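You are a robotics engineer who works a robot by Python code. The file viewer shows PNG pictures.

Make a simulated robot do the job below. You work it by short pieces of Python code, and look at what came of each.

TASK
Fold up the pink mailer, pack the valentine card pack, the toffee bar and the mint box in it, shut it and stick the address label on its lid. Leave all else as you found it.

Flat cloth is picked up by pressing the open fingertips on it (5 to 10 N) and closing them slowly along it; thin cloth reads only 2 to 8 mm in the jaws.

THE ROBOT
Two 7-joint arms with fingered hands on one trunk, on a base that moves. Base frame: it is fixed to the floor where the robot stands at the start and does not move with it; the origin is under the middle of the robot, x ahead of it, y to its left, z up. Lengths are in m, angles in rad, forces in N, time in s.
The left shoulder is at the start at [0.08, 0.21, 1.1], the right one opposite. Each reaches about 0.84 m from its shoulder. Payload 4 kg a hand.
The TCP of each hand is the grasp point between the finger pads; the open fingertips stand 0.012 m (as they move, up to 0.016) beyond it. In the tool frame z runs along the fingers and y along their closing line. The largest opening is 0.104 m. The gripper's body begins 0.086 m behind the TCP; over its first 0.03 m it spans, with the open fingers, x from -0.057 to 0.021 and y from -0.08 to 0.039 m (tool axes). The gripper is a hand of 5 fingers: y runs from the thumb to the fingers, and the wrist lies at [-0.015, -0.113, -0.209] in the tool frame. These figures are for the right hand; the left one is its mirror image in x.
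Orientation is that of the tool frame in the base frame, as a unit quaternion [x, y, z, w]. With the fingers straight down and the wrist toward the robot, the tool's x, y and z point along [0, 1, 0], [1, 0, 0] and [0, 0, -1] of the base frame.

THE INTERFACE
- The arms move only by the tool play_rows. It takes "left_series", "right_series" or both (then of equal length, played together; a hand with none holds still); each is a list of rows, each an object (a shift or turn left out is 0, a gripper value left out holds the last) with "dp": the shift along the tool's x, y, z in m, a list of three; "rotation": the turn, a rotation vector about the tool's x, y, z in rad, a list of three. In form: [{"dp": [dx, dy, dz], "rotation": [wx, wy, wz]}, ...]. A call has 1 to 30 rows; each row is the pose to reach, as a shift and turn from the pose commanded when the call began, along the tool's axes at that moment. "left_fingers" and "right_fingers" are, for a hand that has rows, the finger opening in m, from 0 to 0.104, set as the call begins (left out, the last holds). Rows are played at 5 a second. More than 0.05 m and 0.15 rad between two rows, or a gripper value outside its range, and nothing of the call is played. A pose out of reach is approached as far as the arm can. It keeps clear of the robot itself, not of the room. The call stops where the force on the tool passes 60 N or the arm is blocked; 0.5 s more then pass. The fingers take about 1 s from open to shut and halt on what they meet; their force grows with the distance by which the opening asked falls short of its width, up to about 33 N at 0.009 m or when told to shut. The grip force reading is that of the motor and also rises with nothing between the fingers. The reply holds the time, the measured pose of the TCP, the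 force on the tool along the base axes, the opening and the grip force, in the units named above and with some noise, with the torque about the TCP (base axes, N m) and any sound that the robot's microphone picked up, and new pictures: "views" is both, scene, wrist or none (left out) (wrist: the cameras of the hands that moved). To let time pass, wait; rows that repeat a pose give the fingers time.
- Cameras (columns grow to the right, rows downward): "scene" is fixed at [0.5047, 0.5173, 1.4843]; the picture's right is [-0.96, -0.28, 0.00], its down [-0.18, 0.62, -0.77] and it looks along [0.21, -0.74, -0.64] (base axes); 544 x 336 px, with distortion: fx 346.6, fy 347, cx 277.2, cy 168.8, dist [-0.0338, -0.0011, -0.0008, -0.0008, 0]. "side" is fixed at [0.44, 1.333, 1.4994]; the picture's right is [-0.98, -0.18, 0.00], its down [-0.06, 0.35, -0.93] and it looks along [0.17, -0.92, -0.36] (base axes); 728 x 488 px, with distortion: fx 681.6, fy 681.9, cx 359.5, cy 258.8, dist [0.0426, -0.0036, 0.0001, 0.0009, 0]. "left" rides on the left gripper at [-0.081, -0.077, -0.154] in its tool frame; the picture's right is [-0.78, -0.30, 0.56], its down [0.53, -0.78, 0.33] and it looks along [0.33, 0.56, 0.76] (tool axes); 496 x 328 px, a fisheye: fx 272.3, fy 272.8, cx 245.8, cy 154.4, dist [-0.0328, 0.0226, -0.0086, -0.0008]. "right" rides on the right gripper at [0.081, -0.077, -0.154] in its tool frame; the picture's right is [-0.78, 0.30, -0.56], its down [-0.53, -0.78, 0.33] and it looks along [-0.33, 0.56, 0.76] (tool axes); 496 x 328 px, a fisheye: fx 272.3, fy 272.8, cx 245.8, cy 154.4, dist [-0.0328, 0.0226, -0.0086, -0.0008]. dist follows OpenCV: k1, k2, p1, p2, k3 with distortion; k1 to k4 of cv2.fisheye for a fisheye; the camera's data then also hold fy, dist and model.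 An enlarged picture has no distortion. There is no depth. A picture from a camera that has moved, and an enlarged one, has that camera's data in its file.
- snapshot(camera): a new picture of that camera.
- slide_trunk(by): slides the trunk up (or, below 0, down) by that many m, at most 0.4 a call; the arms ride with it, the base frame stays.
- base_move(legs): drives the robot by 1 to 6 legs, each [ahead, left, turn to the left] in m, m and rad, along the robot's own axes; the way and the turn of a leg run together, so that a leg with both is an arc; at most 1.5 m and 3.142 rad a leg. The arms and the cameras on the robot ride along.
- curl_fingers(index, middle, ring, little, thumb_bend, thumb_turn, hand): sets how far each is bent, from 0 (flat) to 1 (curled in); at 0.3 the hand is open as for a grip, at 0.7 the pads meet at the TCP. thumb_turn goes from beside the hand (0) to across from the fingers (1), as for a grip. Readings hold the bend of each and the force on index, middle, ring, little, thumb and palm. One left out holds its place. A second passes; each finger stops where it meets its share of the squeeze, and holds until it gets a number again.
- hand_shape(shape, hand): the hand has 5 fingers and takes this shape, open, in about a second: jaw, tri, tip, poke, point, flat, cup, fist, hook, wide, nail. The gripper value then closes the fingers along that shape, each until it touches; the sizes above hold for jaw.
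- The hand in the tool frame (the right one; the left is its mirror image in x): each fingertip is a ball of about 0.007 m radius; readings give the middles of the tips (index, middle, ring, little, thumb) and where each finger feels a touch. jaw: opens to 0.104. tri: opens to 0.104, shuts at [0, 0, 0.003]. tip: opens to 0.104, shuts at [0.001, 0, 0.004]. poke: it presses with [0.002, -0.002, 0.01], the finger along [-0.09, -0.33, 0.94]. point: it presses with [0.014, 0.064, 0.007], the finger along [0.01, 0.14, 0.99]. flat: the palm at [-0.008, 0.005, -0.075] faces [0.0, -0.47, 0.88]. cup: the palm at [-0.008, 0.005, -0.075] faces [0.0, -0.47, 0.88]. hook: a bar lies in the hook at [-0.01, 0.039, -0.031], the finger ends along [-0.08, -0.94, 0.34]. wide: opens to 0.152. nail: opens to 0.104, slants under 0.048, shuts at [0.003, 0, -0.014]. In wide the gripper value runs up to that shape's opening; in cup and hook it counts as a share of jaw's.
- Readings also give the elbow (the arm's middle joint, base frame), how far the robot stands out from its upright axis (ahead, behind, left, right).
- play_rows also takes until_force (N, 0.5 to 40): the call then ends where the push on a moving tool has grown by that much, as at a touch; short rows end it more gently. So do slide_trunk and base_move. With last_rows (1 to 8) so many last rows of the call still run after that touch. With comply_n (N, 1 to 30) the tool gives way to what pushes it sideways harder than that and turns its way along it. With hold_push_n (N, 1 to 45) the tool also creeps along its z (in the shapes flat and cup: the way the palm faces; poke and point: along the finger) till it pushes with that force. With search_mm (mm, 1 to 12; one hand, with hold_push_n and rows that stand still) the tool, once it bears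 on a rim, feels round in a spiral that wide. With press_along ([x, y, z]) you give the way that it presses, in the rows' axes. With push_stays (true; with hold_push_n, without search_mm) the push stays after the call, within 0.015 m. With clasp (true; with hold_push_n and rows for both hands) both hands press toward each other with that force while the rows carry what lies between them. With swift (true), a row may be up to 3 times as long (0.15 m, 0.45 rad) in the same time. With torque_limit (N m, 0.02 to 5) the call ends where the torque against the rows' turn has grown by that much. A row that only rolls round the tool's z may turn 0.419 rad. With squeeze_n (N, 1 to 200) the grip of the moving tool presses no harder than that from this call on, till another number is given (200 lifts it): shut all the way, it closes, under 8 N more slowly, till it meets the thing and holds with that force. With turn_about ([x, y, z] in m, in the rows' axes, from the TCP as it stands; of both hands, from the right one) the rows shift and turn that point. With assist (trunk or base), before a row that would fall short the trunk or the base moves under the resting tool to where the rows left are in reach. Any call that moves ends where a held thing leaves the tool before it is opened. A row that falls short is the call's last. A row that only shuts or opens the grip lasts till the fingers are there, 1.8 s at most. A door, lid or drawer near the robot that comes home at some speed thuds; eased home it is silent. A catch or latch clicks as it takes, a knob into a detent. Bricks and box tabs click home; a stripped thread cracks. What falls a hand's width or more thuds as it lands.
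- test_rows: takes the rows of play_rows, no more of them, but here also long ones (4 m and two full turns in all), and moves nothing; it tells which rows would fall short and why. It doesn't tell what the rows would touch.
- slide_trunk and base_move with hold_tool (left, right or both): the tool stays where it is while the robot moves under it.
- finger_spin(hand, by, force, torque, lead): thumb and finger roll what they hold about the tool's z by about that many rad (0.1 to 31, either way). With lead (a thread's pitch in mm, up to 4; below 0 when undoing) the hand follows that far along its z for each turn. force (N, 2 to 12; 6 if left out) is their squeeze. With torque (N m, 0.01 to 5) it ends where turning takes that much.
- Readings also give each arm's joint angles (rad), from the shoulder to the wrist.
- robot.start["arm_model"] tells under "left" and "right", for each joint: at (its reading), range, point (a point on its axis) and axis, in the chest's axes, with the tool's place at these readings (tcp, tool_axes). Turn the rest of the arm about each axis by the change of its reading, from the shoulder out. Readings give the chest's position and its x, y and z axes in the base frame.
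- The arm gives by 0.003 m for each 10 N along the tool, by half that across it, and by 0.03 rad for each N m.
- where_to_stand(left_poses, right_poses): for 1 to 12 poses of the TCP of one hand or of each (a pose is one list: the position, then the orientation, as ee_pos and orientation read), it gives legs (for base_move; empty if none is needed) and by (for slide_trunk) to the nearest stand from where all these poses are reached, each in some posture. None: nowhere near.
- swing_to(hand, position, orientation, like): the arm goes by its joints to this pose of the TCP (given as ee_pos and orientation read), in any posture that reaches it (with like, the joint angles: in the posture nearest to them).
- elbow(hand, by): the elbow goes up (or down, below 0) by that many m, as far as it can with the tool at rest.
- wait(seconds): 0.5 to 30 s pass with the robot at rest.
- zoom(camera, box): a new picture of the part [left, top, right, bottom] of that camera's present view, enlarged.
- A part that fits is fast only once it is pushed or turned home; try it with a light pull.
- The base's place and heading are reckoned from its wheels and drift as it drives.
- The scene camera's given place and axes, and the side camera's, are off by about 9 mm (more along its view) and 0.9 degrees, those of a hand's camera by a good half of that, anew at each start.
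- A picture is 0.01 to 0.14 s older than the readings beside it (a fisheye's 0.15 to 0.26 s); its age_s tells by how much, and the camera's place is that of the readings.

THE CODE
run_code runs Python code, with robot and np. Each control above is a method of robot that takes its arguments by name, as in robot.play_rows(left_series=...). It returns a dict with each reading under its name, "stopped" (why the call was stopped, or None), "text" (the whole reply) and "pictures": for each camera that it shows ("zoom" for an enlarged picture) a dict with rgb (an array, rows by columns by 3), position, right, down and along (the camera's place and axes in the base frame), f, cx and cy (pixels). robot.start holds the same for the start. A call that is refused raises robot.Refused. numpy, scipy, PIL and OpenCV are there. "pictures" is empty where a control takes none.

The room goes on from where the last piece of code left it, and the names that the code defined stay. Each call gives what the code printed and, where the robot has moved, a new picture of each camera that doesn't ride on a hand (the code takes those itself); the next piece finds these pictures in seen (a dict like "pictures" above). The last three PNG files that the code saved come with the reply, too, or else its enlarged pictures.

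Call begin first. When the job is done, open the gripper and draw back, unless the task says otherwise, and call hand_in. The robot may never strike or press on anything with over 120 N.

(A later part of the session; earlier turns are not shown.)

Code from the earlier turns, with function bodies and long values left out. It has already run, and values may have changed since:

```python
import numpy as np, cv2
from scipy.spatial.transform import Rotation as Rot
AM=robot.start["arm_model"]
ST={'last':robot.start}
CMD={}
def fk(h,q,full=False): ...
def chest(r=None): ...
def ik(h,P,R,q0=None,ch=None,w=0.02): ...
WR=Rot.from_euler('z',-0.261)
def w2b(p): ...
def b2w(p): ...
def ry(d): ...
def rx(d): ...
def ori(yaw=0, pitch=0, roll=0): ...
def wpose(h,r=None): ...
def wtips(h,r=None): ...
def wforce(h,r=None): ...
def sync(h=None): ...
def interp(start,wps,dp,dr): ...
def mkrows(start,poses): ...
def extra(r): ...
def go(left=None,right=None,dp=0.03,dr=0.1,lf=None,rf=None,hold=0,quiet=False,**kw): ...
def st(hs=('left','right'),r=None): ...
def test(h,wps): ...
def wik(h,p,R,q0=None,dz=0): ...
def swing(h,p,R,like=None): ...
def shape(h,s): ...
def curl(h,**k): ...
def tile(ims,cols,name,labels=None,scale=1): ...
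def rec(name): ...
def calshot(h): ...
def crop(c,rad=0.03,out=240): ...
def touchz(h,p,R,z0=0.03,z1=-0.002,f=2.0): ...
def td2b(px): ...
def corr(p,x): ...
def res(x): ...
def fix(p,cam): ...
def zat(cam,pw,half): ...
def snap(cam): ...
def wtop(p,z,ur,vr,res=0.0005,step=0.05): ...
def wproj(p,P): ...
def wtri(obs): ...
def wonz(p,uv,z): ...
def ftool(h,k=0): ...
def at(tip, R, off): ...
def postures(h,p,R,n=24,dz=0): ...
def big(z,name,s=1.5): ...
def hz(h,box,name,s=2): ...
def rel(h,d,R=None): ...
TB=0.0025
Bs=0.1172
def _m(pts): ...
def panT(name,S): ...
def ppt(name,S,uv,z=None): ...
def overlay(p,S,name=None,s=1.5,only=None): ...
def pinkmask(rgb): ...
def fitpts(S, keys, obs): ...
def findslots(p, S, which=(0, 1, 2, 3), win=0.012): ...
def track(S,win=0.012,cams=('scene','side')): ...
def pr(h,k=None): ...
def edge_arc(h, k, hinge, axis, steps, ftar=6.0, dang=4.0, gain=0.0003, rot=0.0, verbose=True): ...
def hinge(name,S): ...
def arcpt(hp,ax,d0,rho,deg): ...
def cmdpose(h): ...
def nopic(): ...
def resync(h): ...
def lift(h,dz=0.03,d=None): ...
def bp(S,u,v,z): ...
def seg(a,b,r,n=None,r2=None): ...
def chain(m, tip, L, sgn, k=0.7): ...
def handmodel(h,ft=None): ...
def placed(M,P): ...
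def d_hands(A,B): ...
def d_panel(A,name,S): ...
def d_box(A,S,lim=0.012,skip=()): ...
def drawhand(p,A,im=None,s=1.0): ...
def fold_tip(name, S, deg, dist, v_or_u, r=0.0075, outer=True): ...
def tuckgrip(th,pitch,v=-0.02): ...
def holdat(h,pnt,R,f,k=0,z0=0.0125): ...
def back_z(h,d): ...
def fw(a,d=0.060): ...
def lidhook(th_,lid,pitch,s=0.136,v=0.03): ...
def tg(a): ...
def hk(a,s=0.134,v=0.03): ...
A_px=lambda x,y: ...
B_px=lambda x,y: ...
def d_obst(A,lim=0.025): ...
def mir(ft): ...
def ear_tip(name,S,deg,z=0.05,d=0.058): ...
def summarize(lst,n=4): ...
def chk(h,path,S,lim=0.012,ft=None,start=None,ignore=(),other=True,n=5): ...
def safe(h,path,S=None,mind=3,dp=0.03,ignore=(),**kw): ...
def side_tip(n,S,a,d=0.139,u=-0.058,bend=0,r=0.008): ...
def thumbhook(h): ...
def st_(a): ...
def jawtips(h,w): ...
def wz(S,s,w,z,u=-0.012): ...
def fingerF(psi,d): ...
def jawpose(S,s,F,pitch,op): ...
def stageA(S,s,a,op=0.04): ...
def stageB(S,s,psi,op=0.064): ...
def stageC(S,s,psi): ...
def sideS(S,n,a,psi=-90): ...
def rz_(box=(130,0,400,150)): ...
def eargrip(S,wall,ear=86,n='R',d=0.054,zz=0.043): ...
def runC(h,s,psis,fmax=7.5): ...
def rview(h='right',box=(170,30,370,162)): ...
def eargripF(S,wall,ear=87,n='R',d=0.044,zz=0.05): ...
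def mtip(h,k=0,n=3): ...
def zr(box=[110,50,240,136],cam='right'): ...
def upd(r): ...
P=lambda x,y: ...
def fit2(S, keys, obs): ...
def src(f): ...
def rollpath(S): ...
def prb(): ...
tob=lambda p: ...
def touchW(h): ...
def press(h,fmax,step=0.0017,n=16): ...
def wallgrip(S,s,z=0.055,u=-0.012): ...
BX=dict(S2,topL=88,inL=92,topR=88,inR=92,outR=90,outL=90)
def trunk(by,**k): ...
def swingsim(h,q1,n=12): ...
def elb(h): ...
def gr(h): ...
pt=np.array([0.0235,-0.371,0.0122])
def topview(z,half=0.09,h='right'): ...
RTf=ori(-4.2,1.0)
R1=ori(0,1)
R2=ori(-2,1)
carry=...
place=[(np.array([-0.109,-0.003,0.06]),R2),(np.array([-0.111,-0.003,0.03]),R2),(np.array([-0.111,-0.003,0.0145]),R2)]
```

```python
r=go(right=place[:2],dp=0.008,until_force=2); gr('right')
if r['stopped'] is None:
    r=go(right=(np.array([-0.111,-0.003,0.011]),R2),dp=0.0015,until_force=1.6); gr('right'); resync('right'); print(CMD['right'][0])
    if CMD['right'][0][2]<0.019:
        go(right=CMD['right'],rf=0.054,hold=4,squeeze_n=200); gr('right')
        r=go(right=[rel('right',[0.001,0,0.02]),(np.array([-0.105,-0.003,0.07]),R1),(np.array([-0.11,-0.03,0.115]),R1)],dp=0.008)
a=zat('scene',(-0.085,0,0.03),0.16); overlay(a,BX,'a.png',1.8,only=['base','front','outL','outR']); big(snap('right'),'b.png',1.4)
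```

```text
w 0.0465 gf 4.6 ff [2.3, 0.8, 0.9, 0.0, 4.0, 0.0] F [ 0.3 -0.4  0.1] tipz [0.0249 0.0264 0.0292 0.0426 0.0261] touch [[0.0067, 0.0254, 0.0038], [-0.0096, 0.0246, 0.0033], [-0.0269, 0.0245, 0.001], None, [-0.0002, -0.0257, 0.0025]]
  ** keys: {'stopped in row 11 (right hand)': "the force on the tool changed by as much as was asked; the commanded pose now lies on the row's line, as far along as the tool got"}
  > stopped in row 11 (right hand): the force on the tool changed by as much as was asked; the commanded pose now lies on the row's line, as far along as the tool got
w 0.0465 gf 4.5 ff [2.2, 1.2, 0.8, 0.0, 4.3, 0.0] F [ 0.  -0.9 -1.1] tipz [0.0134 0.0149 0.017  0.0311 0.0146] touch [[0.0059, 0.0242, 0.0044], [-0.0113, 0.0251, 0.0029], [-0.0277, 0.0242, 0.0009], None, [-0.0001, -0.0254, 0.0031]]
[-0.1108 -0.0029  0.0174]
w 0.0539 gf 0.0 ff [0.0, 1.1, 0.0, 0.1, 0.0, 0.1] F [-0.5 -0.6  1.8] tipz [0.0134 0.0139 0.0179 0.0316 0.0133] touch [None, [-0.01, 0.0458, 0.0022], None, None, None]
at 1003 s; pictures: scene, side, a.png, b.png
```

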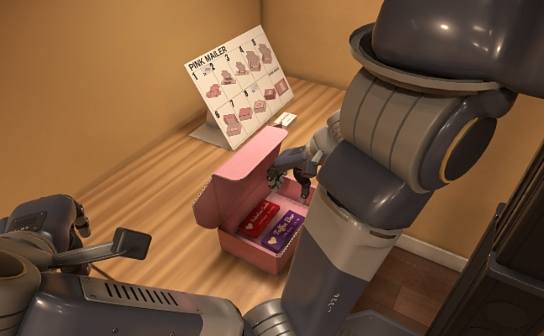

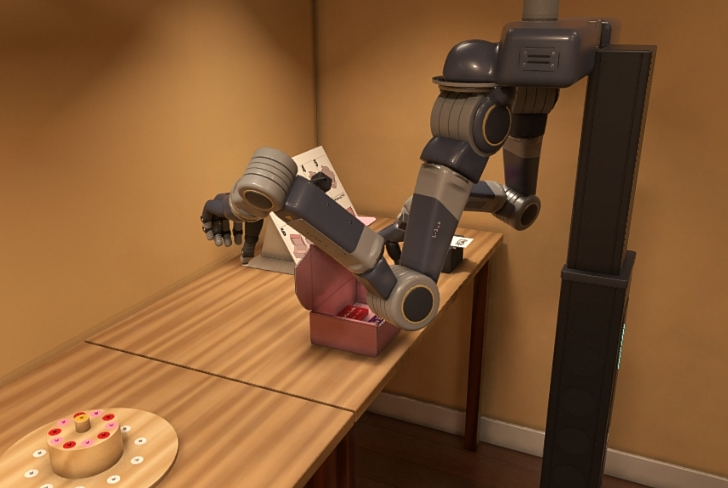

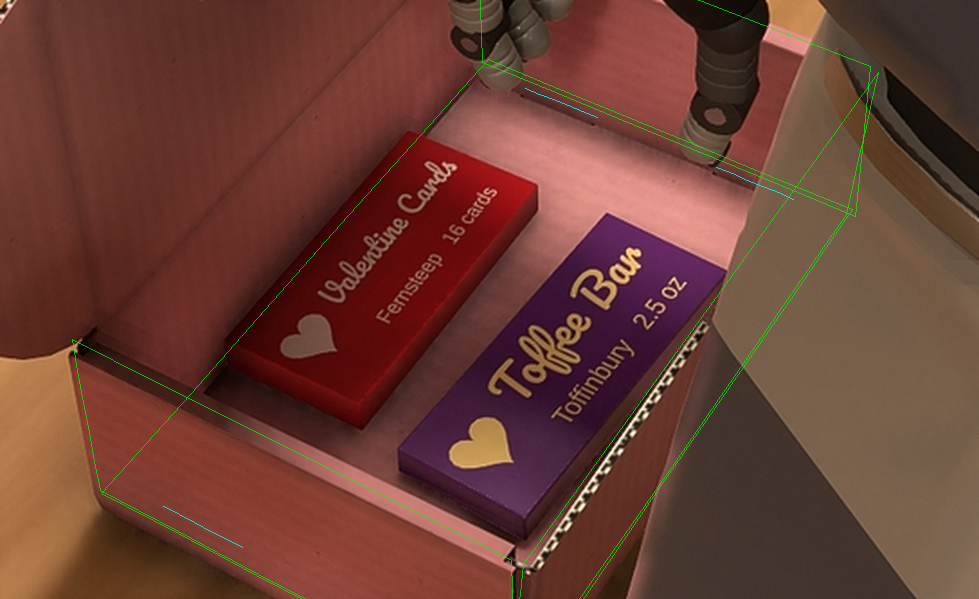

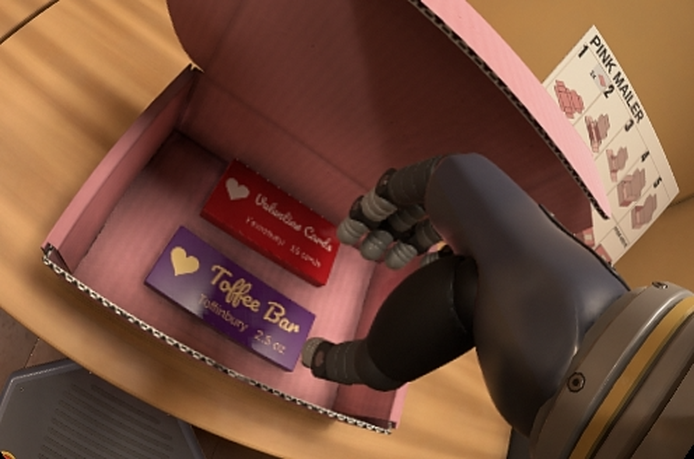

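```python
RM=ori(1,1); pm=np.array([0.136,-0.444,0.0135])
path=[(np.array([-0.11,-0.25,0.125]),R1),(np.array([0.03,-0.36,0.125]),R1),(pm+[-0.02,0,0.09],RM),(pm+[0,0,0.04],RM)]
print(chk('right',path,BX,lim=0.02)); print(test('right',path+[(pm,RM)]))
go(right=path,dp=0.025,hold=1,rf=0.063); st('right'); print(elb('right'))
tile([topview(0.017),zat('side',pm,0.1)['rgb']],2,'a.png')
```

```text
[(20, 'middle', 'mint')]
every row is in reach
right fingertips at the last pose, as now bent (base frame): [[0.815, -0.529, 0.811], [0.811, -0.546, 0.811], [0.808, -0.561, 0.815], [0.805, -0.577, 0.828], [0.745, -0.518, 0.81]]
right t 1009.1 p [ 0.1354 -0.4444  0.0529] err [-0.6 -0.4 -0.6] rerr [ 0.002 -0.002  0.003] F [-0.5 -0.   0. ] w 0.0634 ff [0.0, 0.1, 0.0, 0.0, 0.0, 0.0] q [0.997, 1.276, -2.157, 0.913, 1.819, -0.269, -0.169]
[-0.224 -0.472  0.444]
at 1009 s; pictures: scene, side, a.png
```

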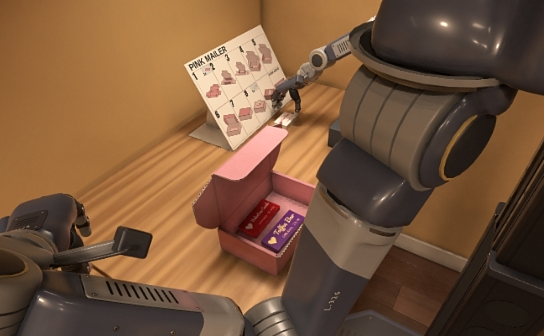

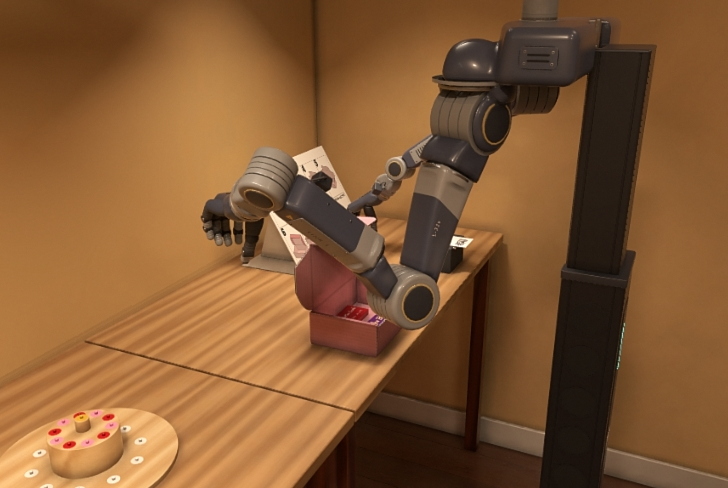

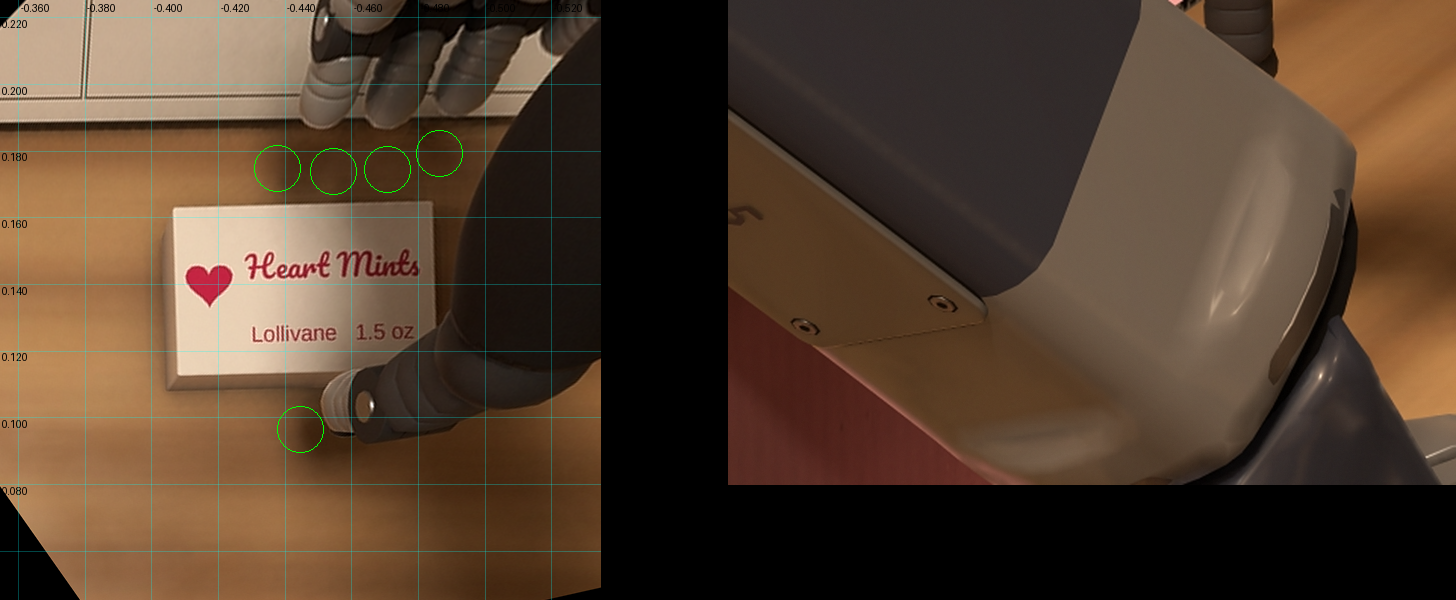

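```python
pm=np.array([0.139,-0.444,0.0135])
r=go(right=[(pm+[0,0,0.025],RM),(pm,RM)],dp=0.003,until_force=2); gr('right'); 
if r['stopped'] is None:
    for w in (0.054,0.050,0.0465):
        r=go(right=CMD['right'],rf=w,hold=3,squeeze_n=5); gr('right')
        if r['right_finger forces'][4]>3.8: break
    r=go(right=rel('right',[-0.004,0,0.012]),dp=0.003,hold=4); gr('right')
tile([zat('right',wpose('right')[0],0.07)['rgb'],zat('scene',pm,0.07)['rgb']],2,'a.png',scale=1.4)
```

```text
w 0.0634 gf 0.1 ff [0.0, 0.0, 0.1, 0.0, 0.1, 0.0] F [0.  0.  0.3] tipz [0.0104 0.0098 0.0145 0.0254 0.0095] touch None
w 0.0541 gf 0.2 ff [0.1, 0.0, 0.0, 0.1, 0.0, 0.0] F [-0.4  0.5 -0.2] tipz [0.0105 0.0106 0.0144 0.027  0.0094] touch None
w 0.0488 gf 1.7 ff [0.9, 0.7, 0.3, 0.0, 1.7, 0.0] F [-0.7  0.1 -0.5] tipz [0.0105 0.0103 0.0145 0.0261 0.01  ] touch [[0.0072, 0.0256, 0.0037], [-0.0108, 0.0255, 0.0041], [-0.0267, 0.0262, -0.0004], None, [0.0, -0.0264, 0.0031]]
w 0.0476 gf 4.0 ff [2.4, 1.6, 0.6, 0.1, 4.5, 0.0] F [ 0.9 -0.2 -0.5] tipz [0.0105 0.0103 0.0142 0.0264 0.0102] touch [[0.0057, 0.0258, 0.0037], [-0.0114, 0.026, 0.004], [-0.0278, 0.0266, -0.0004], None, [0.0001, -0.0256, 0.0032]]
w 0.0479 gf 5.2 ff [2.5, 1.3, 0.7, 0.0, 4.5, 0.1] F [-0.2  0.8 -0.5] tipz [0.0213 0.0211 0.0251 0.0372 0.021 ] touch [[0.0063, 0.0266, 0.0042], [-0.0104, 0.026, 0.0048], [-0.0271, 0.0267, -0.0001], None, [0.0011, -0.0267, 0.0025]]
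at 1018 s; pictures: scene, side, a.png
```

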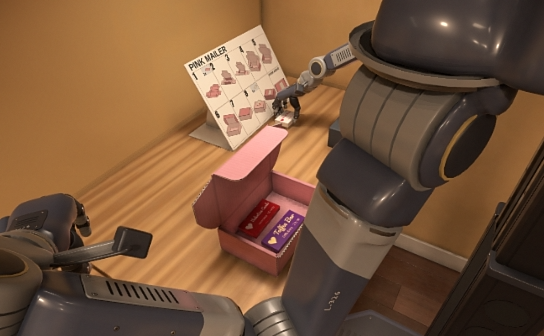

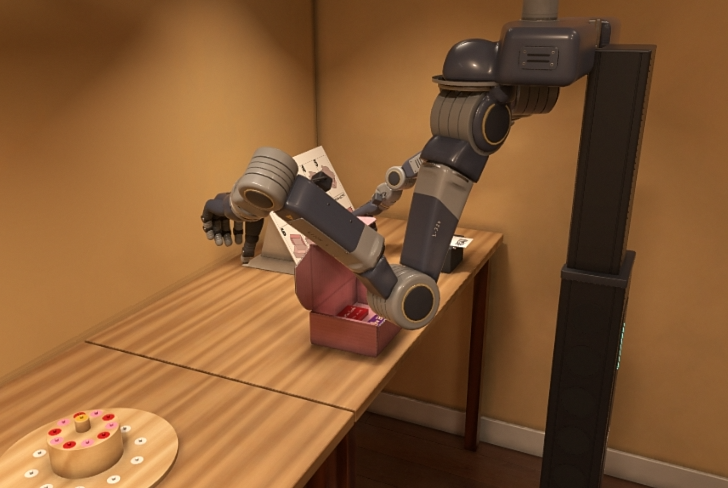

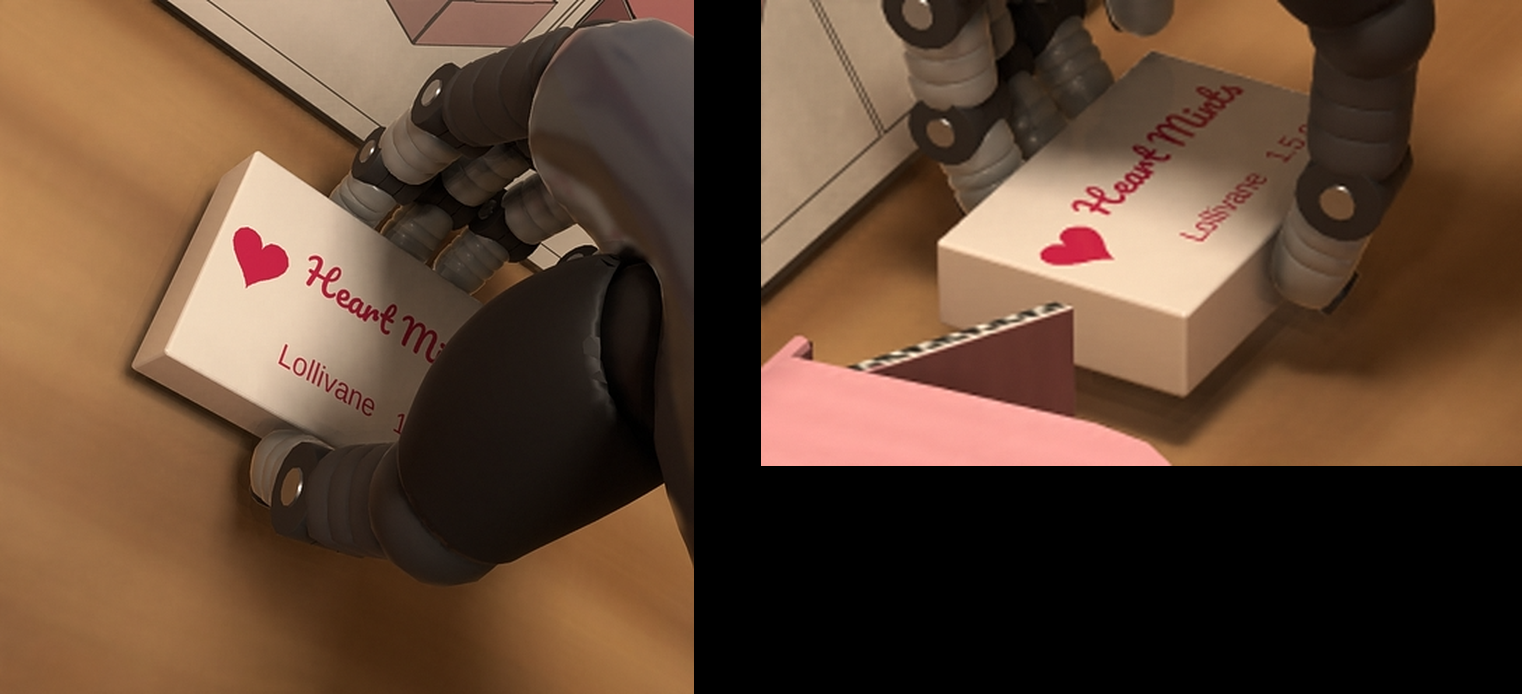

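```python
carry=[(np.array([0.08,-0.39,0.035]),R1),(np.array([-0.04,-0.28,0.04]),R1),(np.array([-0.10,-0.235,0.045]),R1),(np.array([-0.105,-0.22,0.108]),R1),(np.array([-0.105,-0.003,0.108]),R1)]
place=[(np.array([-0.107,-0.003,0.045]),R2)]
print(chk('right',carry+place,BX,lim=0.015)); print(test('right',carry+place))
r=go(right=carry,dp=0.016); gr('right')
if r['stopped'] is None:
    r=go(right=place,dp=0.008,until_force=2.5); gr('right')
    r=go(right=(np.array([-0.107,-0.003,0.022]),R2),dp=0.0015,until_force=2.0); gr('right'); resync('right'); print(CMD['right'][0])
tile([zat('right',wpose('right')[0],0.1)['rgb'],zat('scene',(-0.1,0,0.03),0.1)['rgb']],2,'a.png',scale=1.4)
```

```text
[(-6, 'middle', 'mint'), (10, 'ring', 'mint'), (10, 'thumb', 'toffee'), (12, 'thumb', 'front'), (14, 'middle', 'toffee')]
every row is in reach
right fingertips at the last pose, as now bent (base frame): [[0.691, -0.041, 0.842], [0.687, -0.058, 0.842], [0.682, -0.073, 0.846], [0.673, -0.087, 0.858], [0.629, -0.029, 0.842]]
w 0.0475 gf 4.4 ff [2.4, 1.2, 0.6, 0.1, 4.1, 0.0] F [-0.5  0.4 -0.2] tipz [0.104  0.1038 0.1078 0.1199 0.1037] touch [[0.0056, 0.0252, 0.0031], [-0.0111, 0.0255, 0.0039], [-0.0265, 0.0259, 0.0001], None, [-0.0003, -0.0256, 0.0032]]
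w 0.0475 gf 4.5 ff [2.4, 1.4, 0.5, 0.1, 4.1, 0.0] F [ 0.  -0.1 -0.7] tipz [0.0415 0.0413 0.0454 0.0576 0.0416] touch [[0.0063, 0.0258, 0.0039], [-0.0112, 0.0256, 0.0038], [-0.0268, 0.0264, 0.0005], None, [0.0, -0.0257, 0.0039]]
  ** keys: {'stopped in row 14 (right hand)': "the force on the tool changed by as much as was asked; the commanded pose now lies on the row's line, as far along as the tool got"}
  > stopped in row 14 (right hand): the force on the tool changed by as much as was asked; the commanded pose now lies on the row's line, as far along as the tool got
w 0.0479 gf 4.5 ff [2.5, 1.3, 0.4, 0.0, 4.1, 0.0] F [ 0.1 -0.6  0. ] tipz [0.0252 0.025  0.029  0.0412 0.0253] touch [[0.0062, 0.0259, 0.0035], [-0.0109, 0.0261, 0.0036], [-0.0275, 0.026, 0.0003], None, [0.0001, -0.0256, 0.003]]
[-0.1067 -0.0029  0.028 ]
at 1034 s; pictures: scene, side, a.png
```

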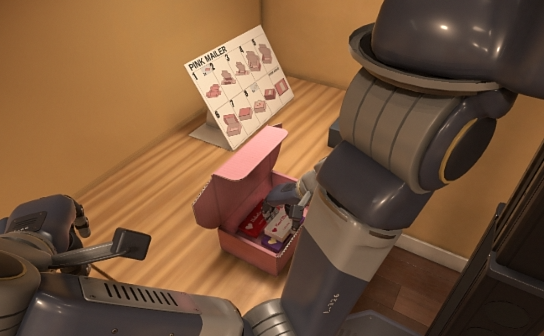

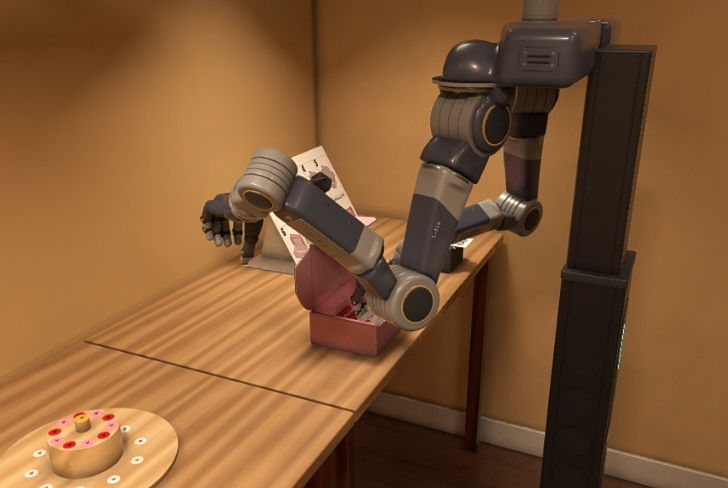

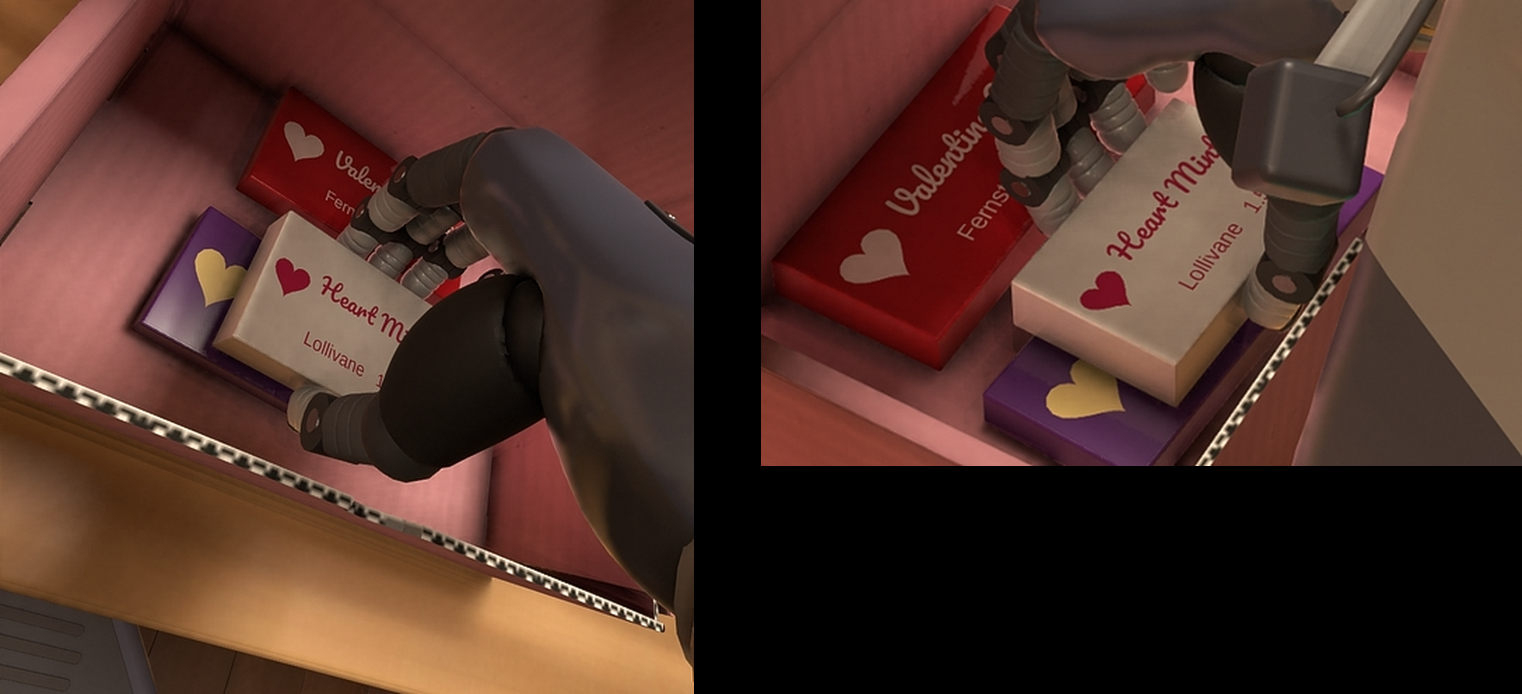

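```python
go(right=rel('right',[0,0,-0.001]),dp=0.001,hold=1)
go(right=CMD['right'],rf=0.06,hold=4,squeeze_n=200); gr('right')
r=go(right=[rel('right',[0,0,0.03]),(np.array([-0.11,-0.01,0.115]),R1),(np.array([-0.17,-0.12,0.14]),ori(20,5)),(np.array([-0.17,-0.26,0.2]),ori(45,10))],dp=0.015)
go(left=(np.array([-0.2,0.30,0.22]),ori(-45,10)),dp=0.03); st(); print(elb('left'),elb('right'))
a=zat('scene',(-0.06,0,0.1),0.25); overlay(a,BX,'a.png',2); b=zat('side',(-0.06,0,0.1),0.25); overlay(b,BX,'b.png',1.6); tile([snap('left')['rgb'],snap('right')['rgb']],2,'c.png',scale=1.5)
```

```text
w 0.0607 gf 0.0 ff [0.1, 0.0, 0.1, 0.0, 0.0, 0.1] F [ 0.4 -0.7  0.6] tipz [0.0251 0.0244 0.0284 0.0407 0.0243] touch None
  ** keys: {'right hand out of reach, approached as far as the arm can': 'row 15 (row 15: joint 3 at its end (1 is at the shoulder); short by 0.018 m and 0.052 rad)'}
  > right hand out of reach, approached as far as the arm can: row 15 (row 15: joint 3 at its end (1 is at the shoulder); short by 0.018 m and 0.052 rad)
  ! off target right [ 0.0084  0.1536 -0.063 ] 0.4938024342523136
  ** keys: {'left hand out of reach, approached as far as the arm can': 'row 5 (row 5: joint 1, 6 at its end (1 is at the shoulder); short by 0.006 m and 0.0 rad)'}
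  > left hand out of reach, approached as far as the arm can: row 5 (row 5: joint 1, 6 at its end (1 is at the shoulder); short by 0.006 m and 0.0 rad)
  ! off target left [0.0526 0.0245 0.0291] 0.07785162661779693
left t 1041.6 p [-0.1474  0.3245  0.2491] err [0. 0. 0.] rerr [0. 0. 0.] F [ 0.3 -0.  -0.5] w 0.0341 ff [0.1, 0.0, 0.1, 0.1, 0.0, 0.1] q [1.848, 0.297, -0.798, 2.047, 1.283, -2.014, -1.059]
right t 1041.6 p [-0.1613 -0.1066  0.1369] err [ 0.3 -0.1 -0.1] rerr [0. 0. 0.] F [-0.4 -0.2 -0.2] w 0.0607 ff [0.0, 0.0, 0.0, 0.0, 0.1, 0.0] q [0.965, 1.073, -2.553, 2.302, -0.216, -1.309, 1.621]
[-0.396  0.27   0.225] [-0.219 -0.448  0.389]
at 1042 s; pictures: scene, side, a.png, b.png, c.png
```

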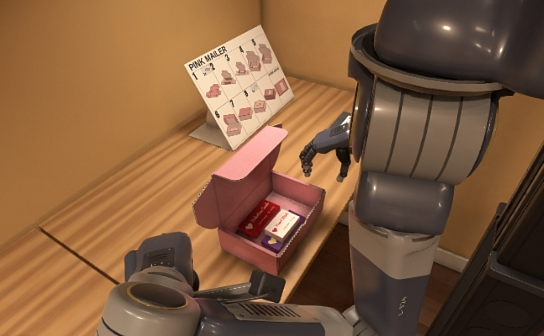

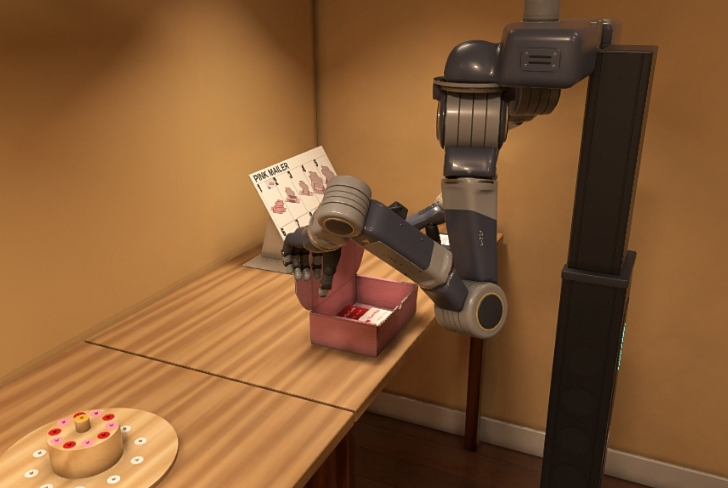

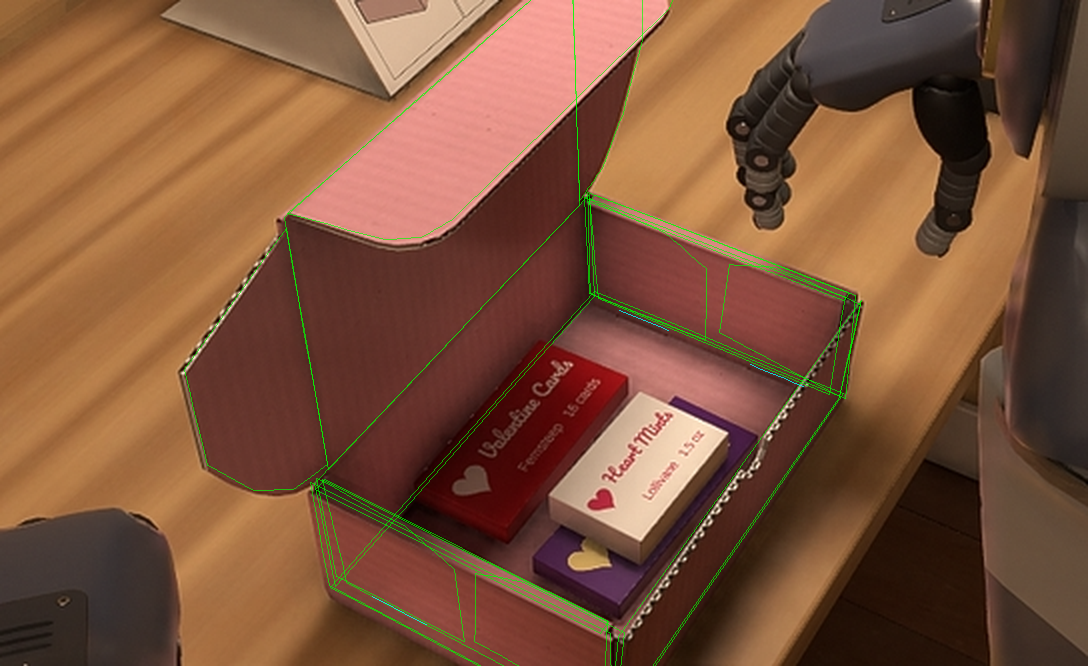

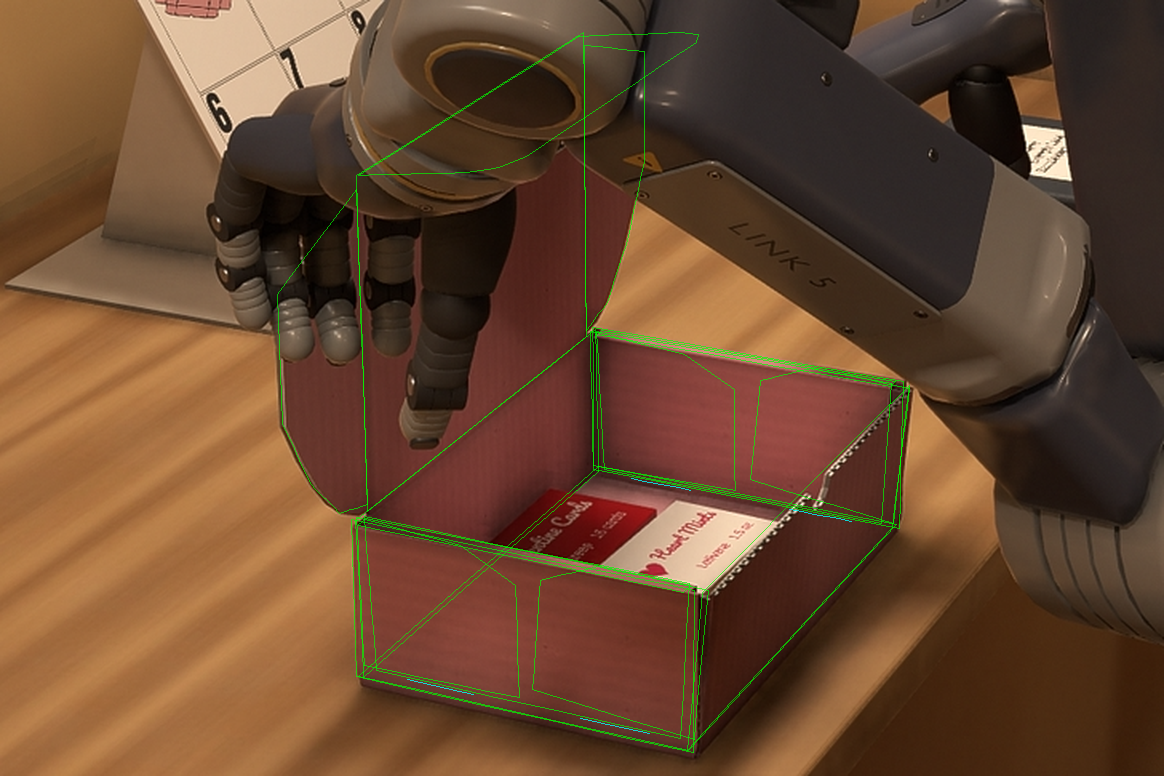

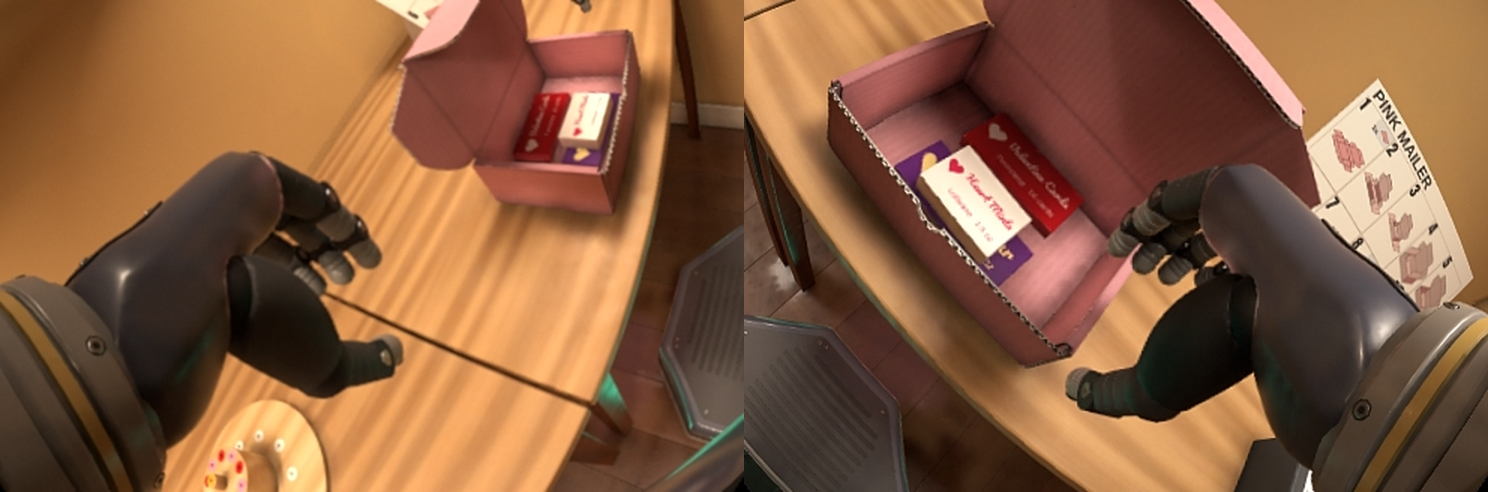

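```python
Pa=lambda x,y:((x+.5)/2-.5,(y+.5)/2-.5); Pb=lambda x,y:((x+.5)/1.6-.5,(y+.5)/1.6-.5)
obs=[(a,Pa(179,373),'dustL',(.270,.170),0),(a,Pa(311,491),'outL',(.078,.1905),0),(a,Pa(607,635),'outL',(-.078,.1905),0),(a,Pa(862,302),'front',(-.149,-.115),0),(a,Pa(843,397),'outR',(-.078,-Bs),TB),
(b,Pb(354,521),'outL',(.078,.1905),0),(b,Pb(360,681),'outL',(.078,Bs),0),(b,Pb(694,595),'outL',(-.078,.1905),0),(b,Pb(695,754),'outL',(-.078,Bs),0),(b,Pb(912,389),'front',(-.149,-.115),0),(b,Pb(281,428),'dustL',(.215,.170),0)]
T,e=fit2(BX,['u','v','yaw','front','lid'],obs); print(T,e); BX=T
def twopoint(h,I,Th,gam=0):
    sx=1 if h=='right' else -1
    D=I-Th; L=np.linalg.norm(D); w=np.sqrt(L*L-0.006**2)-0.0148
    a_=np.array([0.006*sx,w/2+0.0072,0.004]); b_=np.array([0,-w/2-0.0076,0.003])
    yaw=np.degrees(np.arctan2(D[1],D[0])); pit=np.degrees(np.arcsin(D[2]/L)); R=ori(yaw,pit)
    R=Rot.from_rotvec(D/L*np.radians(gam)*sx)*R
    e_=R.apply(a_-b_); ax=np.cross(e_,D); R=Rot.from_rotvec(ax/np.linalg.norm(ax)*np.arcsin(np.linalg.norm(ax)/np.linalg.norm(e_)/L))*R
    return (I-R.apply(a_),R),w,(round(yaw),round(pit))
def corner(S,s,th,phi,rad=0.0,dI=0.005,vI=0.065,sT=0.112,dT=0.042,gam=0):
    n='L' if s==1 else 'R'; T=dict(S,lid=S['lid']+phi,tuck=90,dustL=th,dustR=th)
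    I=ppt('tuck',T,(0.298+dI,s*vI),z=-0.007-rad); Th=ppt('dust'+n,T,(0.149+sT,s*(0.1053+dT)),z=-0.007)
    P_,w,yp=twopoint('left' if s==1 else 'right',I,Th,gam); return P_,w,yp,T
SEQ=[(-8,0),(0,0),(20,0),(45,0),(70,0),(92,0),(92,12),(92,25),(92,35),(92,45)]
for th,ph in SEQ:
    P_,w,yp,T=corner(BX,1,th,ph); A=placed(handmodel('left',jawtips('left',w)),P_); B=placed(handmodel('right',jawtips('right',w)),corner(BX,-1,th,ph)[0])
    print(th,ph,P_[0].round(3),round(w,3),yp,d_box(A,dict(T,dustL=max(th,0)),0.008)[:5],d_hands(A,B)[0],d_obst(B,0.06))
```

```text
{'u': -0.0855, 'v': -0.0045, 'yaw': 0.6153, 'tuck': 80, 'back': 89, 'front': 85.5155, 'lid': 0.7896, 'earFL': 90, 'earBL': 90, 'earFR': 87, 'earBR': 90, 'outL': 90, 'topL': 88, 'inL': 92, 'outR': 90, 'topR': 88, 'inR': 92} [ 0.7 -0.8 -1.5 -0.4  1.9  1.7  0.8 -0.7  0.7  0.2 -1.5  1.2 -1.8  0.2  0.8 -0.7  0.2  0.9 -0.  -1.6 -0.4 -1.4]
-8 0 [-0.001  0.103  0.212] 0.08 (-103, 29) [(0, 'index', 'tuck'), (2, 'index', 'lid'), (5, 'thumb', 'dustL'), (6, 'middle', 'lid'), (6, 'middle', 'tuck')] 105 []
0 0 [-0.004  0.104  0.212] 0.08 (-98, 29) [(-1, 'thumb', 'dustL'), (0, 'index', 'tuck'), (2, 'index', 'lid'), (6, 'middle', 'lid'), (6, 'middle', 'tuck')] 110 []
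20 0 [-0.012  0.104  0.212] 0.079 (-88, 29) [(-1, 'thumb', 'dustL'), (0, 'index', 'tuck'), (2, 'index', 'lid'), (6, 'middle', 'lid'), (6, 'middle', 'tuck')] 115 []
45 0 [-0.021  0.102  0.212] 0.075 (-75, 30) [(-1, 'thumb', 'dustL'), (0, 'index', 'tuck'), (2, 'index', 'lid'), (5, 'middle', 'lid'), (6, 'middle', 'tuck')] 115 []
70 0 [-0.028  0.095  0.212] 0.068 (-62, 33) [(-1, 'thumb', 'dustL'), (0, 'index', 'tuck'), (2, 'index', 'lid'), (4, 'middle', 'lid'), (4, 'middle', 'tuck')] 115 []
92 0 [-0.031  0.088  0.211] 0.06 (-51, 37) [(-1, 'thumb', 'dustL'), (0, 'index', 'tuck'), (2, 'index', 'lid'), (3, 'middle', 'lid'), (3, 'middle', 'tuck')] 115 []
92 12 [-0.058  0.088  0.203] 0.06 (-59, 44) [(-1, 'index', 'tuck'), (-1, 'thumb', 'dustL'), (2, 'index', 'lid'), (2, 'middle', 'lid'), (2, 'middle', 'tuck')] 115 []
92 25 [-0.085  0.088  0.189] 0.06 (-72, 49) [(-1, 'index', 'tuck'), (-1, 'thumb', 'dustL'), (1, 'middle', 'lid'), (2, 'index', 'lid'), (2, 'middle', 'tuck')] 115 []
92 35 [-0.103  0.087  0.173] 0.06 (-84, 51) [(-1, 'thumb', 'dustL'), (0, 'index', 'tuck'), (0, 'middle', 'lid'), (1, 'middle', 'tuck'), (2, 'index', 'lid')] 115 []
92 45 [-0.117  0.086  0.155] 0.06 (-96, 51) [(-2, 'middle', 'lid'), (-1, 'index', 'tuck'), (-1, 'thumb', 'dustL'), (0, 'middle', 'tuck'), (2, 'index', 'lid')] 112 []
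at 1042 s; pictures: none, as the robot has not moved
```

```python
def trackq(h,path,q0,dz=0):
    rg=np.array(AM[h]['range']); c,Rc=chest(); c=c+np.array([0,0,dz]); q=np.array(q0); out=[]
    for P_ in path:
        q,e1,e2=ik(h,w2b(P_[0]),WR*P_[1],q,(c,Rc)); m=np.min(np.minimum(q-rg[:,0],rg[:,1]-q))
        out.append((m if e1<0.002 and e2<0.02 else -1,q.copy(),b2w(c+Rc@fk(h,q,True)[2][3])))
    return out
print(b2w(ST['last']['chest position']))
pathL=[corner(BX,1,th,ph)[0] for th,ph in SEQ]
for dz in (0.06,0,-0.06):
    res=[]
    for m,q,el in postures('left',*pathL[0],n=24,dz=dz):
        o=trackq('left',pathL,q,dz); res.append((min(x[0] for x in o),o))
    res.sort(key=lambda t:-t[0]); print('dz',dz)
    for m,o in res[:6]: print('  ',round(m,2),o[0][1].round(2),o[0][2].round(2),o[5][1].round(2),o[-1][1].round(2),o[-1][2].round(2))
```

```text
[-0.4447 -0.0106  0.5168]
dz 0.06
   0.08 [ 0.71  0.63 -0.86  1.11  1.61 -1.69 -1.61] [-0.25  0.32  0.33] [ 1.1  -0.31 -0.6   1.8   1.12 -1.35 -1.49] [ 0.96  0.13 -0.66  1.12  1.5  -1.92 -1.88] [-0.36  0.23  0.28]
   0.08 [ 0.69  0.61 -0.82  1.11 -1.56  1.7   1.53] [-0.25  0.31  0.32] [ 1.07 -0.3  -0.58  1.8  -2.01  1.34  1.66] [ 0.93  0.13 -0.63  1.12 -1.65  1.93  1.26] [-0.36  0.23  0.28]
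   0.06 [ 0.59  0.57 -0.62  1.11 -1.67  1.77  1.53] [-0.25  0.29  0.31] [ 0.88 -0.27 -0.45  1.8  -1.97  1.28  1.68] [ 0.79  0.12 -0.46  1.12 -1.69  1.95  1.26] [-0.36  0.22  0.28]
   0.05 [ 0.86  1.1  -1.79  1.11 -0.68  1.25  1.32] [-0.2   0.42  0.44] [ 1.67  0.83 -2.26  1.8  -0.82  0.26  1.43] [ 1.3   0.72 -2.    1.12 -0.65  1.38  1.02] [-0.33  0.4   0.36]
   0.04 [ 0.45  0.53 -0.37  1.11  1.33 -1.86 -1.63] [-0.25  0.27  0.31] [ 0.63 -0.25 -0.26  1.8   1.22 -1.22 -1.43] [ 0.61  0.11 -0.23  1.12  1.42 -1.97 -1.89] [-0.36  0.21  0.28]
   0.03 [ 0.44  0.53 -0.34  1.11  1.32 -1.86 -1.63] [-0.25  0.26  0.31] [ 0.61 -0.25 -0.24  1.8   1.23 -1.22 -1.43] [ 0.58  0.11 -0.21  1.12  1.41 -1.97 -1.89] [-0.36  0.21  0.28]
dz 0
   0.11 [ 0.91  1.22 -1.76  1.25 -0.64  1.24  1.44] [-0.21  0.44  0.42] [ 1.55  1.04 -2.2   1.98 -0.81  0.11  1.63] [ 1.38  0.83 -2.02  1.36 -0.62  1.3   1.15] [-0.34  0.43  0.32]
   0.04 [ 0.75  0.7  -0.89  1.25  1.7  -1.7  -1.44] [-0.24  0.34  0.28] [ 1.14 -0.28 -0.69  1.98  1.08 -1.4  -1.28] [ 1.05  0.1  -0.71  1.36  1.55 -1.96 -1.67] [-0.37  0.22  0.22]
   0.03 [ 0.69  0.66 -0.77  1.25 -1.52  1.75  1.71] [-0.24  0.32  0.27] [ 1.02 -0.25 -0.6   1.98 -2.04  1.37  1.88] [ 0.95  0.09 -0.6   1.36 -1.61  1.97  1.47] [-0.37  0.22  0.22]
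   0.03 [ 0.66  0.64 -0.7   1.25 -1.56  1.78  1.71] [-0.24  0.31  0.27] [ 0.95 -0.24 -0.54  1.98 -2.03  1.35  1.89] [ 0.89  0.09 -0.53  1.36 -1.62  1.98  1.47] [-0.37  0.21  0.22]
   0.0 [ 0.49  0.58 -0.41  1.25  1.42 -1.9  -1.44] [-0.24  0.28  0.26] [ 0.66 -0.21 -0.3   1.98  1.15 -1.28 -1.22] [ 0.65  0.08 -0.26  1.36  1.5  -2.   -1.67] [-0.37  0.21  0.22]
   0.0 [ 0.46  0.57 -0.36  1.25  1.4  -1.92 -1.44] [-0.24  0.27  0.25] [ 0.6  -0.21 -0.26  1.98  1.16 -1.27 -1.21] [ 0.6   0.08 -0.21  1.36  1.49 -2.01 -1.67] [-0.36  0.21  0.22]
dz -0.06
   0.16 [ 0.93  1.33 -1.7   1.35 -0.59  1.24  1.55] [-0.21  0.45  0.39] [ 1.45  1.27 -2.12  2.12 -0.75 -0.01  1.81] [ 1.41  0.94 -1.99  1.55 -0.58  1.23  1.27] [-0.34  0.45  0.28]
   0.05 [ 0.77  0.8  -0.9   1.35  1.8  -1.7  -1.28] [-0.23  0.36  0.24] [ 1.18 -0.16 -0.81  2.12  1.06 -1.42 -1.02] [ 1.12  0.11 -0.78  1.55  1.65 -1.96 -1.45] [-0.37  0.22  0.16]
   0.04 [ 0.75  0.78 -0.87  1.35 -1.37  1.72  1.87] [-0.23  0.35  0.23] [ 1.13 -0.16 -0.77  2.12 -2.07  1.41  2.13] [ 1.08  0.11 -0.74  1.55 -1.5   1.96  1.69] [-0.37  0.22  0.16]
   0.0 [ 0.51  0.66 -0.44  1.35  1.53 -1.91 -1.26] [-0.22  0.29  0.21] [ 0.67 -0.12 -0.35  2.12  1.1  -1.35 -0.98] [ 0.69  0.09 -0.3   1.55  1.6  -2.01 -1.45] [-0.36  0.21  0.16]
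   0.0 [ 0.37  0.63 -0.21  1.35 -1.73  2.01  1.87] [-0.22  0.26  0.2 ] [ 0.44 -0.11 -0.13  2.12 -2.03  1.32  2.18] [ 0.67  0.08 -0.29  1.55 -1.55  2.01  1.69] [-0.36  0.21  0.16]
   0.0 [ 0.94  1.17 -1.51  1.35 -0.83  1.35  1.68] [-0.22  0.43  0.34] [ 1.63  0.97 -2.01  2.12 -1.68  0.34  2.54] [ 1.51  0.73 -1.84  1.55 -0.85  1.38  1.45] [-0.37  0.41  0.24]
at 1042 s; pictures: none, as the robot has not moved
```

```python
trunk(0.06)
P0L,w0,_,_=corner(BX,1,-12,0,rad=0.012); P0R=corner(BX,-1,-12,0,rad=0.012)[0]
PLs=(P0L[0]+[0.0,0.10,0.08],P0L[1]); PRs=(P0R[0]+[0.0,-0.10,0.08],P0R[1])
pathR=[corner(BX,-1,th,ph)[0] for th,ph in SEQ]
print('L',test('left',[(np.array([-0.06,0.30,0.30]),ori(-65,25)),PLs,P0L]+pathL))
res=[]
for m,q,el in postures('right',*PRs,n=30):
    o=trackq('right',[PRs]+pathR,q); res.append((min(x[0] for x in o),o))
res.sort(key=lambda t:-t[0])
for m,o in res[:10]: print('  ',round(m,2),o[0][1].round(2),o[0][2].round(2),o[6][1].round(2),o[-1][1].round(2),o[-1][2].round(2))
st()
```

```text
L every row is in reach
left fingertips at the last pose, as now bent (base frame): [[0.662, 0.036, 0.973], [0.678, 0.03, 0.972], [0.695, 0.027, 0.974], [0.712, 0.031, 0.982], [0.675, 0.065, 0.934]]
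   0.17 [ 0.93  1.3  -1.8   0.99 -0.44  1.59  1.24] [-0.21 -0.46  0.5 ] [ 1.57  0.86 -2.25  1.79 -0.64  0.23  1.3 ] [ 1.2   0.76 -2.04  1.1  -0.54  1.35  0.97] [-0.31 -0.42  0.37]
   0.1 [ 0.84  0.88 -0.94  0.99 -1.21  1.9   1.53] [-0.23 -0.4   0.38] [ 1.25 -0.33 -0.74  1.79 -2.06  1.39  1.64] [ 1.03  0.17 -0.83  1.1  -1.57  1.87  1.26] [-0.36 -0.26  0.28]
   0.04 [ 0.95  1.18 -1.59  0.99 -0.66  1.65  1.34] [-0.22 -0.45  0.46] [ 1.66  0.78 -2.23  1.79 -0.98  0.3   1.57] [ 1.27  0.67 -1.92  1.1  -0.73  1.41  1.06] [-0.33 -0.41  0.35]
   0.0 [ 0.7   1.63 -2.57  0.99  0.34  1.57  0.83] [-0.15 -0.42  0.61] [ 1.39  1.03 -2.32  1.79  0.57  0.22  0.25] [ 0.87  1.08 -2.52  1.1   0.24  1.29  0.56] [-0.2  -0.43  0.45]
   0.0 [ 0.74  0.8  -0.68  0.99 -1.4   2.01  1.56] [-0.22 -0.37  0.36] [ 0.98 -0.27 -0.56  1.79 -1.99  1.3   1.68] [ 0.86  0.15 -0.6   1.1  -1.63  1.91  1.26] [-0.36 -0.25  0.28]
   0.0 [ 0.74  0.8  -0.67  0.99  1.74 -2.01 -1.58] [-0.22 -0.37  0.36] [ 0.98 -0.27 -0.56  1.79  1.15 -1.3  -1.46] [ 0.86  0.15 -0.6   1.1   1.51 -1.91 -1.88] [-0.36 -0.25  0.28]
   0.0 [ 0.74  0.8  -0.67  0.99  1.74 -2.01 -1.58] [-0.22 -0.37  0.36] [ 0.98 -0.27 -0.56  1.79  1.15 -1.3  -1.46] [ 0.86  0.15 -0.6   1.1   1.51 -1.91 -1.88] [-0.36 -0.25  0.28]
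   0.0 [ 0.74  0.8  -0.67  0.99  1.74 -2.01 -1.58] [-0.22 -0.37  0.36] [ 0.98 -0.27 -0.56  1.79  1.15 -1.3  -1.46] [ 0.86  0.15 -0.6   1.1   1.51 -1.91 -1.88] [-0.36 -0.25  0.28]
   0.0 [ 0.74  0.8  -0.67  0.99  1.74 -2.01 -1.58] [-0.22 -0.37  0.36] [ 0.98 -0.27 -0.56  1.79  1.15 -1.3  -1.46] [ 0.86  0.15 -0.6   1.1   1.51 -1.91 -1.88] [-0.36 -0.25  0.28]
   0.0 [ 0.74  0.8  -0.67  0.99  1.74 -2.01 -1.58] [-0.22 -0.37  0.36] [ 0.98 -0.27 -0.56  1.79  1.15 -1.3  -1.46] [ 0.86  0.15 -0.6   1.1   1.51 -1.91 -1.88] [-0.36 -0.25  0.28]
left t 1042.9 p [-0.1473  0.3244  0.3083] err [-0.3 -0.3 -0.1] rerr [-0.001 -0.     0.004] F [-0.6  0.5  0.6] w 0.0341 ff [0.0, 0.0, 0.0, 0.1, 0.0, 0.0] q [1.866, 0.297, -0.817, 2.046, 1.285, -2.009, -1.059]
right t 1042.9 p [-0.1611 -0.1075  0.1966] err [ 0.3 -2.3 -0.2] rerr [ 0.     0.005 -0.001] F [-0.   0.5 -0.5] w 0.0607 ff [0.0, 0.0, 0.1, 0.1, 0.1, 0.0] q [0.963, 1.075, -2.557, 2.302, -0.22, -1.311, 1.628]
at 1043 s; pictures: scene, side
```

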